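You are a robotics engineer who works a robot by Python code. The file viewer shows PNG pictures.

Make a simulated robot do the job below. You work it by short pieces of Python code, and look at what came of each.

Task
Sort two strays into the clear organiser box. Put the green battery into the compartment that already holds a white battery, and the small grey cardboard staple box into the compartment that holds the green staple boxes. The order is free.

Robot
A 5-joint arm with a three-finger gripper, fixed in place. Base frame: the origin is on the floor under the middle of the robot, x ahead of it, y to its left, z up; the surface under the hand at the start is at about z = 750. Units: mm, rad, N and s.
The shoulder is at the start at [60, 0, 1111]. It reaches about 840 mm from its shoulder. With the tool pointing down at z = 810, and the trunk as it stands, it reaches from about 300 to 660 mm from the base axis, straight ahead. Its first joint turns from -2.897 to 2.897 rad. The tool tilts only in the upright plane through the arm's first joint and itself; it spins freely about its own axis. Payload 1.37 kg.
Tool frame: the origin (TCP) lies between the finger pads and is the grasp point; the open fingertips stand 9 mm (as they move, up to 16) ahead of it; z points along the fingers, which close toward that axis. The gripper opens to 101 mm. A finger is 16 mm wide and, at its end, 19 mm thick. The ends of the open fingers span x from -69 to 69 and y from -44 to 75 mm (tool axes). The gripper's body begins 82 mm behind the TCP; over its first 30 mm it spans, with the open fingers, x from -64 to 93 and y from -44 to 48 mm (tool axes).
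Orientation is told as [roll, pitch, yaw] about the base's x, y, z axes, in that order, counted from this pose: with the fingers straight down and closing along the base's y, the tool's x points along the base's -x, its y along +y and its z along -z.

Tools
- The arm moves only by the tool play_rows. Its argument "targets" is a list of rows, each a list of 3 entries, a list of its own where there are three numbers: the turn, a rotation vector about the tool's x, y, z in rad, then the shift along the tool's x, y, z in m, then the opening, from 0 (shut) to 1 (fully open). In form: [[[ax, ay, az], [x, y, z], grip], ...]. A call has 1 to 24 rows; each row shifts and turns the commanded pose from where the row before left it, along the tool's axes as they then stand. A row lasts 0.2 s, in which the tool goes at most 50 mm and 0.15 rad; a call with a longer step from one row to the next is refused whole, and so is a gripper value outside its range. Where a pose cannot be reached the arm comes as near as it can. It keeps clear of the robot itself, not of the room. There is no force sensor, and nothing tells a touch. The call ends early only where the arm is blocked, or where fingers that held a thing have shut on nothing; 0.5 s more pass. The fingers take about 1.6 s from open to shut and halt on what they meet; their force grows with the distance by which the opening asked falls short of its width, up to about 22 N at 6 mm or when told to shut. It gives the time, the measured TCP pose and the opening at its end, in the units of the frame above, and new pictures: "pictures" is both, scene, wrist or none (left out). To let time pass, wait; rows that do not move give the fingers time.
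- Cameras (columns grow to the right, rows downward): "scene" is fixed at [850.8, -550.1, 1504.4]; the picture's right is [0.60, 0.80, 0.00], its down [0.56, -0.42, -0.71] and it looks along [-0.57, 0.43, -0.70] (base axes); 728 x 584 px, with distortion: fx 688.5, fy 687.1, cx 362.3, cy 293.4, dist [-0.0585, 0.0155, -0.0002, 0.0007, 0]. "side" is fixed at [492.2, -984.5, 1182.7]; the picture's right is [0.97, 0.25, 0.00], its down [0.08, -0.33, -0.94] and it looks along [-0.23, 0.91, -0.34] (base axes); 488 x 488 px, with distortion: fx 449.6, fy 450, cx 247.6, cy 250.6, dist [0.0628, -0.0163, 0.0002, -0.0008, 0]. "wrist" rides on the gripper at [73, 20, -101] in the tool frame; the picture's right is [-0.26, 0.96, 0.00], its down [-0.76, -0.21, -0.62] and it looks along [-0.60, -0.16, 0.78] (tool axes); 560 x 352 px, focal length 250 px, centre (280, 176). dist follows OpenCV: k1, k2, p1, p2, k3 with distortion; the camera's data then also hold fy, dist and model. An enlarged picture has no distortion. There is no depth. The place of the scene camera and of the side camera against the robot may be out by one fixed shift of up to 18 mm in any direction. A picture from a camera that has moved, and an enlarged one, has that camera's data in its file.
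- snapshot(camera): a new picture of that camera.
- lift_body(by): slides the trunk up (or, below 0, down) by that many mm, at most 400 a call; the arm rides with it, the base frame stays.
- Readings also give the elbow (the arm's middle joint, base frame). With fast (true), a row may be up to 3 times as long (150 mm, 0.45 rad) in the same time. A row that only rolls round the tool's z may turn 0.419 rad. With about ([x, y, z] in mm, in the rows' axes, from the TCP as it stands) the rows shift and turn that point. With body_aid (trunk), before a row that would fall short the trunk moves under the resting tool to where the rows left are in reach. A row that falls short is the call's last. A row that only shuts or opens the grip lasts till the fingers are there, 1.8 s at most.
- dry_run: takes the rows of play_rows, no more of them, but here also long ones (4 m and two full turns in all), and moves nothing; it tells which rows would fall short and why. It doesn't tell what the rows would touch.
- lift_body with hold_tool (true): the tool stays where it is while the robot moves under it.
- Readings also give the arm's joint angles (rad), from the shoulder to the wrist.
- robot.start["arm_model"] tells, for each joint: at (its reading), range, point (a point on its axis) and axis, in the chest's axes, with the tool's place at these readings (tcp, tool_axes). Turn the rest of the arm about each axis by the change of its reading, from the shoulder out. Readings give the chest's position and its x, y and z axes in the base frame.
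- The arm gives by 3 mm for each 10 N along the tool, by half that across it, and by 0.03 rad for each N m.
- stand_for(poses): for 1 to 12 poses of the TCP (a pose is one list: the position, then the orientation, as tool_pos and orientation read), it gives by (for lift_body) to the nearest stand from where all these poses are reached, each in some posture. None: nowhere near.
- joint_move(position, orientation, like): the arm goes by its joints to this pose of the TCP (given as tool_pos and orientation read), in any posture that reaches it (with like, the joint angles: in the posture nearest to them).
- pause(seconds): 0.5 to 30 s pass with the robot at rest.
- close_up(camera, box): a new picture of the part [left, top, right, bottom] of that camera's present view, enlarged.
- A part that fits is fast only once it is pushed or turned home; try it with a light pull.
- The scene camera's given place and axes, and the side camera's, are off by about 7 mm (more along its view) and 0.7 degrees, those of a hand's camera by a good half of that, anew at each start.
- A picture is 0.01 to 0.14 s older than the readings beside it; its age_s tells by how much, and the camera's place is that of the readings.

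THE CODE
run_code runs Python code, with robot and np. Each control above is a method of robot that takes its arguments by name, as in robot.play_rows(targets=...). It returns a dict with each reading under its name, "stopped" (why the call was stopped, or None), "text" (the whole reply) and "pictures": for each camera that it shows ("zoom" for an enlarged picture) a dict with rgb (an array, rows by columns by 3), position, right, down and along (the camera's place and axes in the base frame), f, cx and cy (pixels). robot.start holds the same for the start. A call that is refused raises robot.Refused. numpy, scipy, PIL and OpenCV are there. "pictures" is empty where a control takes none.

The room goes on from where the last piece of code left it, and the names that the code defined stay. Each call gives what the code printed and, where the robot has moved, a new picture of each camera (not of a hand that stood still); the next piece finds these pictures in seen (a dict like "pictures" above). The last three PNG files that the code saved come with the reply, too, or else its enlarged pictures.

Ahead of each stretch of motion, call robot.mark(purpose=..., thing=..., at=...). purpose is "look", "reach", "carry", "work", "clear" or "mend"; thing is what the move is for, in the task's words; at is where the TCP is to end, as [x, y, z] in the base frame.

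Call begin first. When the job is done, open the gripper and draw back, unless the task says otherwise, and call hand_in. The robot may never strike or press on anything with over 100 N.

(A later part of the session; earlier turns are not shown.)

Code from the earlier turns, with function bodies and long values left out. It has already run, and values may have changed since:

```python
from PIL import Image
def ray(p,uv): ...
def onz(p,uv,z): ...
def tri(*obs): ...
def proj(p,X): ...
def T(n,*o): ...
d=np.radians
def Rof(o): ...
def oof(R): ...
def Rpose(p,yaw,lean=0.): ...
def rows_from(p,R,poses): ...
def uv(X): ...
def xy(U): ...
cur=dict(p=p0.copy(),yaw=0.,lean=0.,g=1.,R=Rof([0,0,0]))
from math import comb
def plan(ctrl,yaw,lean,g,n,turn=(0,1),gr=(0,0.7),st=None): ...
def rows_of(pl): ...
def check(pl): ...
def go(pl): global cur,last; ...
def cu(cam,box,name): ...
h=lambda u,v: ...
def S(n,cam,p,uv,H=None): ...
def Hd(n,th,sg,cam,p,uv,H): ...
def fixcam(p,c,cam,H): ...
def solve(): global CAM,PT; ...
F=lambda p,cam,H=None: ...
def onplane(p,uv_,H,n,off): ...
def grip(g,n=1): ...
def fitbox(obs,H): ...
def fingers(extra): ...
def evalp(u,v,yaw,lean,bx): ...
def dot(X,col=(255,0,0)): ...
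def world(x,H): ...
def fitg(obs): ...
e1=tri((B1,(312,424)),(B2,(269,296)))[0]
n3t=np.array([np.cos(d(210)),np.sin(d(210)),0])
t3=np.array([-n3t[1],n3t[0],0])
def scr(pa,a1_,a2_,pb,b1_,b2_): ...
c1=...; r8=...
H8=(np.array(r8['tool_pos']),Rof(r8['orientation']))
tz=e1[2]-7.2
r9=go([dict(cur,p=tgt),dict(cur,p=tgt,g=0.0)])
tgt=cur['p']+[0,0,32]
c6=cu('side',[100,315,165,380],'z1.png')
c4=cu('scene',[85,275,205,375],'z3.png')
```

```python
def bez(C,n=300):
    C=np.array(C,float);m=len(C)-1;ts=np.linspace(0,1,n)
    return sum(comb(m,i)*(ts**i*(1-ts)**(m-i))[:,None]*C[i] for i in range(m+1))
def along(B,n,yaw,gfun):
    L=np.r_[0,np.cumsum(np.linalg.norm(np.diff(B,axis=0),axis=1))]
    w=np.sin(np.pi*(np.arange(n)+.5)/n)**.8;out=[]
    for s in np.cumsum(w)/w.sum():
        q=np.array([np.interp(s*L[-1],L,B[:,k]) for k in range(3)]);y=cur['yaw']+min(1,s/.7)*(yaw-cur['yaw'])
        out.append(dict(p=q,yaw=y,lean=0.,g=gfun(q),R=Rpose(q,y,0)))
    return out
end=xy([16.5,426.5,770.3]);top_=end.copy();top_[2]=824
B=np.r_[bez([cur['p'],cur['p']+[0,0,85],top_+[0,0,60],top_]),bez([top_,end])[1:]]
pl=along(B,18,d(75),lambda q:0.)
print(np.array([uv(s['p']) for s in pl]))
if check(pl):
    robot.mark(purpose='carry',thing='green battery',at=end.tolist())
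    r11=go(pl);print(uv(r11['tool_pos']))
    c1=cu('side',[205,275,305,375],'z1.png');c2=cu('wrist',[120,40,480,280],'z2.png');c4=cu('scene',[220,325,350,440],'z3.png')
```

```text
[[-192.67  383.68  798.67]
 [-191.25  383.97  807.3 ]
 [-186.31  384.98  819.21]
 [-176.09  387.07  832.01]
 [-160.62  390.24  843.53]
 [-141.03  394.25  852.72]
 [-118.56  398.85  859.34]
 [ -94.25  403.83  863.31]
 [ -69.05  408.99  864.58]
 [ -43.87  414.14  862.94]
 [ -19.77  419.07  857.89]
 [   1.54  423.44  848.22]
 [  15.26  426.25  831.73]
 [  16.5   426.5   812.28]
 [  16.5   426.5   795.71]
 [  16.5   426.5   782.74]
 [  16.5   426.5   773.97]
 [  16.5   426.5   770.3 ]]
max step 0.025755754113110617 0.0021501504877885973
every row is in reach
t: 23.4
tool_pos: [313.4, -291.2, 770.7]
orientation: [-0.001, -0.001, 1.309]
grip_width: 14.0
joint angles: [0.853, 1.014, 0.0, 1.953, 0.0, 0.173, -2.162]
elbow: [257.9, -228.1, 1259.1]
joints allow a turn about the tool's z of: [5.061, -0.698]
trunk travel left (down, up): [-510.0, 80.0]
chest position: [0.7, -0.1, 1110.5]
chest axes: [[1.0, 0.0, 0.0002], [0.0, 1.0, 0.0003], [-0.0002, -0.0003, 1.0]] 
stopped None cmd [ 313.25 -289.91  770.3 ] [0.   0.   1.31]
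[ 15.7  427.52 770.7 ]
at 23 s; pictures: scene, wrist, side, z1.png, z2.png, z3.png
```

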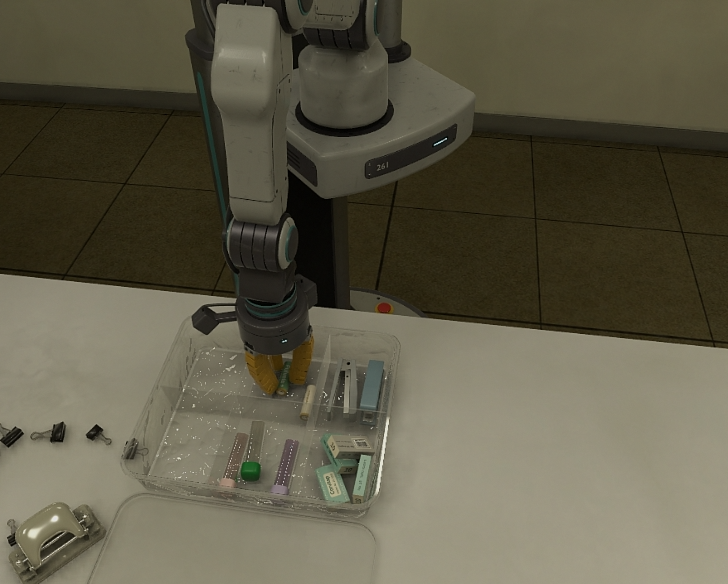

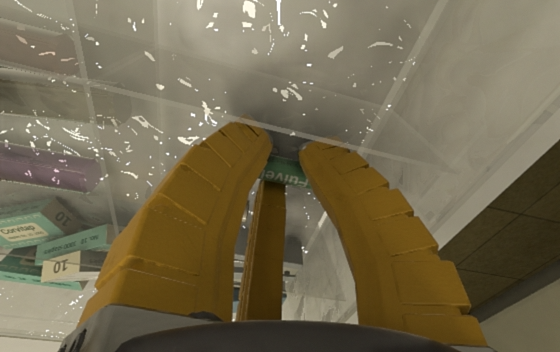

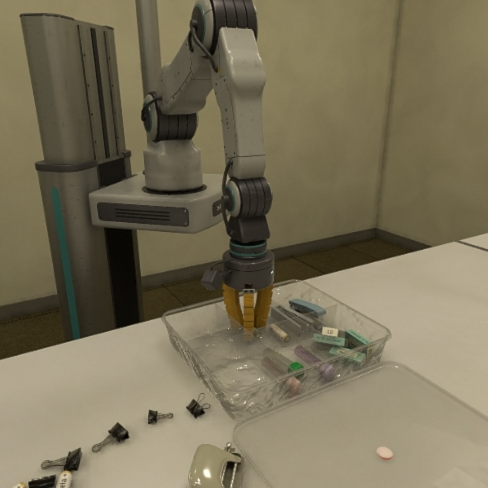

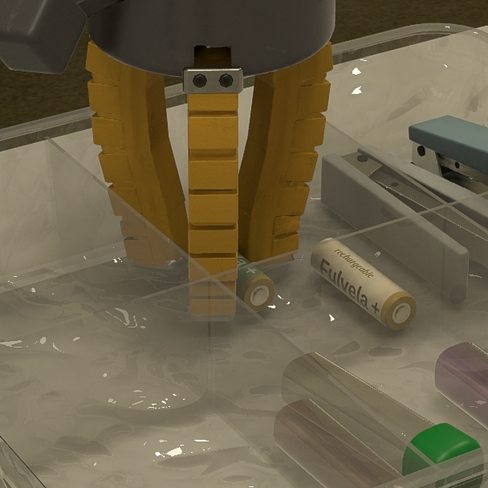

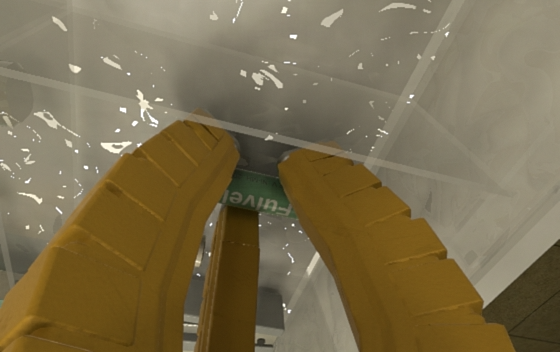

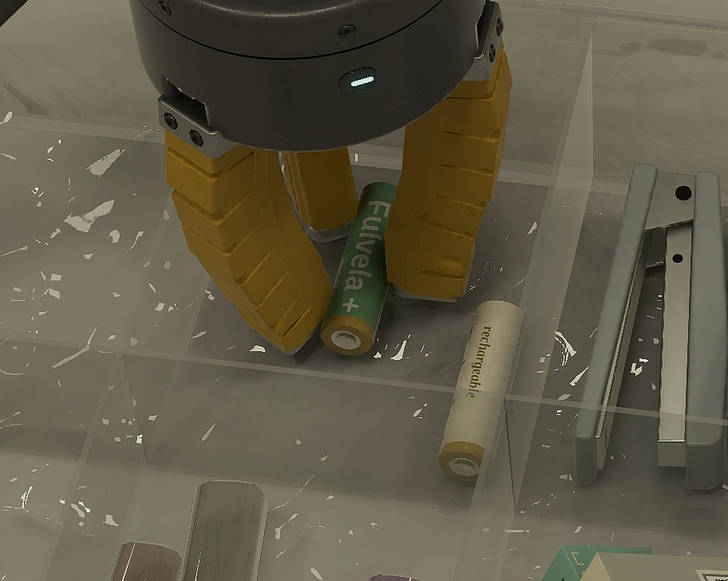

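```python
gz=tri((F(c4,0),(346,341)),(F(c1,1),(261,295)))[0];wz=tri((F(c4,0),(461,467)),(F(c1,1),(403,313)))[0]
print(uv(gz),uv(wz))
if gz[2]-wz[2]<2.5:
    tgt=cur['p']+[0,0,160]
    robot.mark(purpose='clear',thing='green battery',at=tgt.tolist())
    grip(0.27)
    pl=along(bez([cur['p'],tgt]),11,cur['yaw'],lambda q:float(np.interp(q[2],[845,925],[0.27,1.0])))
    if check(pl):
        r12=go(pl)
        c1=cu('side',[190,270,400,420],'z1.png');c4=cu('scene',[110,290,420,540],'z2.png');c3=cu('scene',[285,405,415,515],'z3.png')
```

```text
[ 21.04 454.1  761.72] [ 59.23 488.33 760.34]
t: 24.4
tool_pos: [313.2, -291.4, 770.7]
orientation: [-0.001, -0.001, 1.309]
grip_width: 26.6
joint angles: [0.855, 1.014, 0.0, 1.953, 0.0, 0.175, -2.162]
elbow: [263.2, -229.1, 1259.0]
joints allow a turn about the tool's z of: [5.061, -0.698]
trunk travel left (down, up): [-510.0, 80.0]
chest position: [0.7, -0.1, 1110.5]
chest axes: [[1.0, 0.0, 0.0003], [0.0, 1.0, 0.0003], [-0.0003, -0.0003, 1.0]] 
stopped None cmd [ 313.25 -289.91  770.3 ] [0.   0.   1.31]
max step 0.021296886238738807 0.0
every row is in reach
t: 27.0
tool_pos: [312.5, -290.1, 931.1]
orientation: [-0.003, 0.001, 1.307]
grip_width: 98.7
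joint angles: [0.853, 0.59, 0.0, 2.002, 0.0, 0.548, -2.161]
elbow: [201.7, -163.5, 1371.4]
joints allow a turn about the tool's z of: [5.061, -0.698]
trunk travel left (down, up): [-510.0, 80.0]
chest position: [0.6, 0.1, 1110.5]
chest axes: [[1.0, 0.0, 0.0004], [0.0, 1.0, 0.0001], [-0.0004, -0.0001, 1.0]] 
stopped None cmd [ 313.25 -289.91  930.3 ] [0.   0.   1.31]
at 27 s; pictures: scene, wrist, side, z1.png, z2.png, z3.png
```

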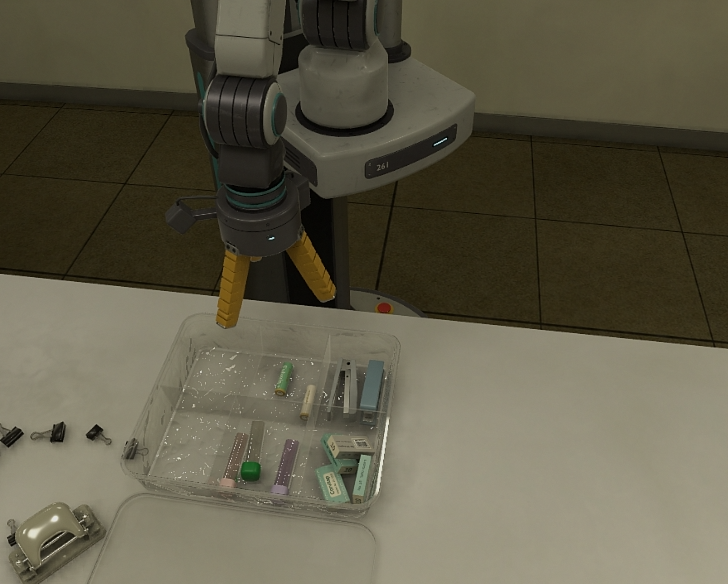

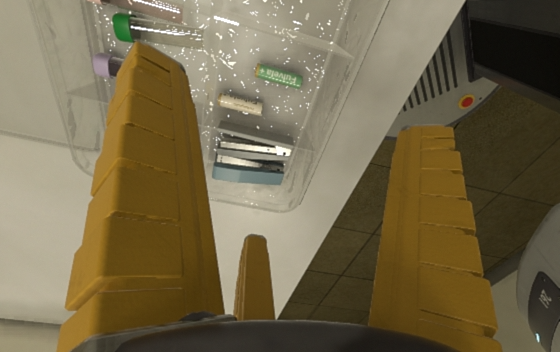

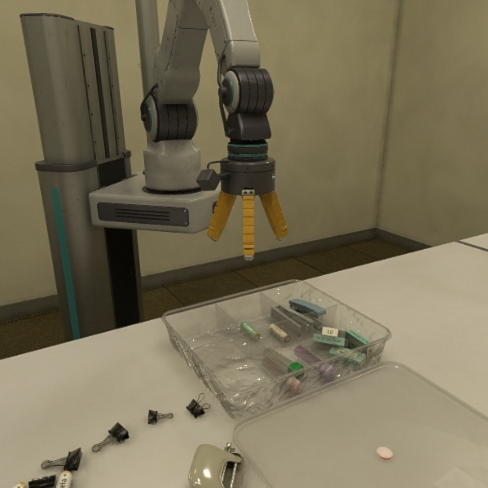

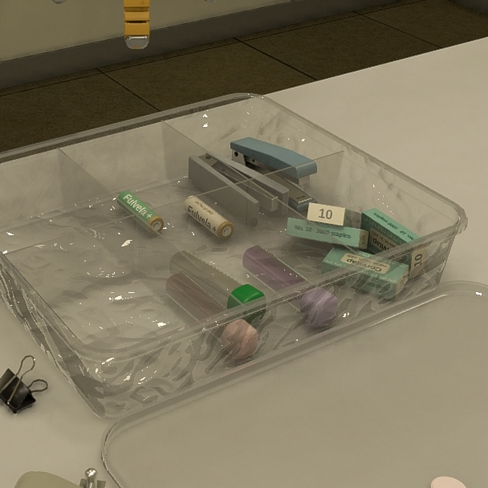

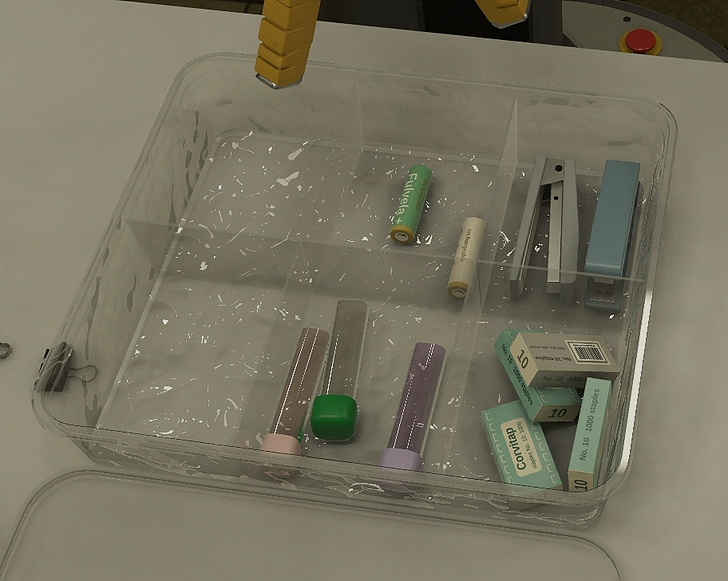

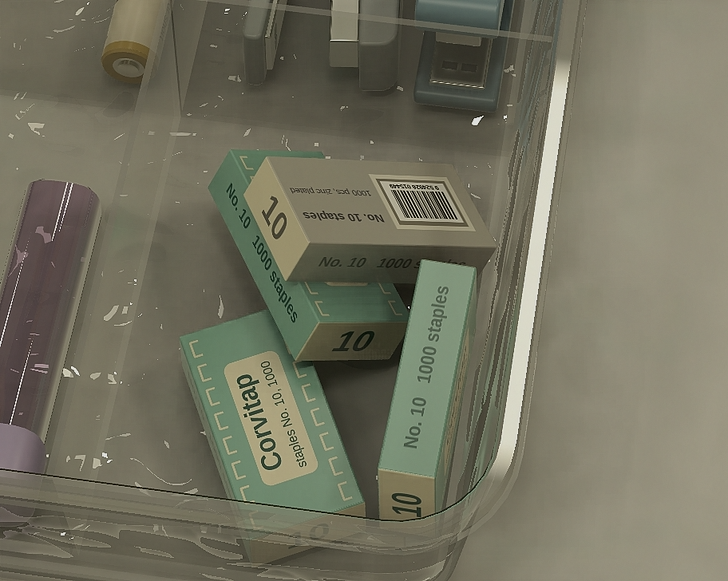

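Request:
hand_in()

```text
Handed in.
```

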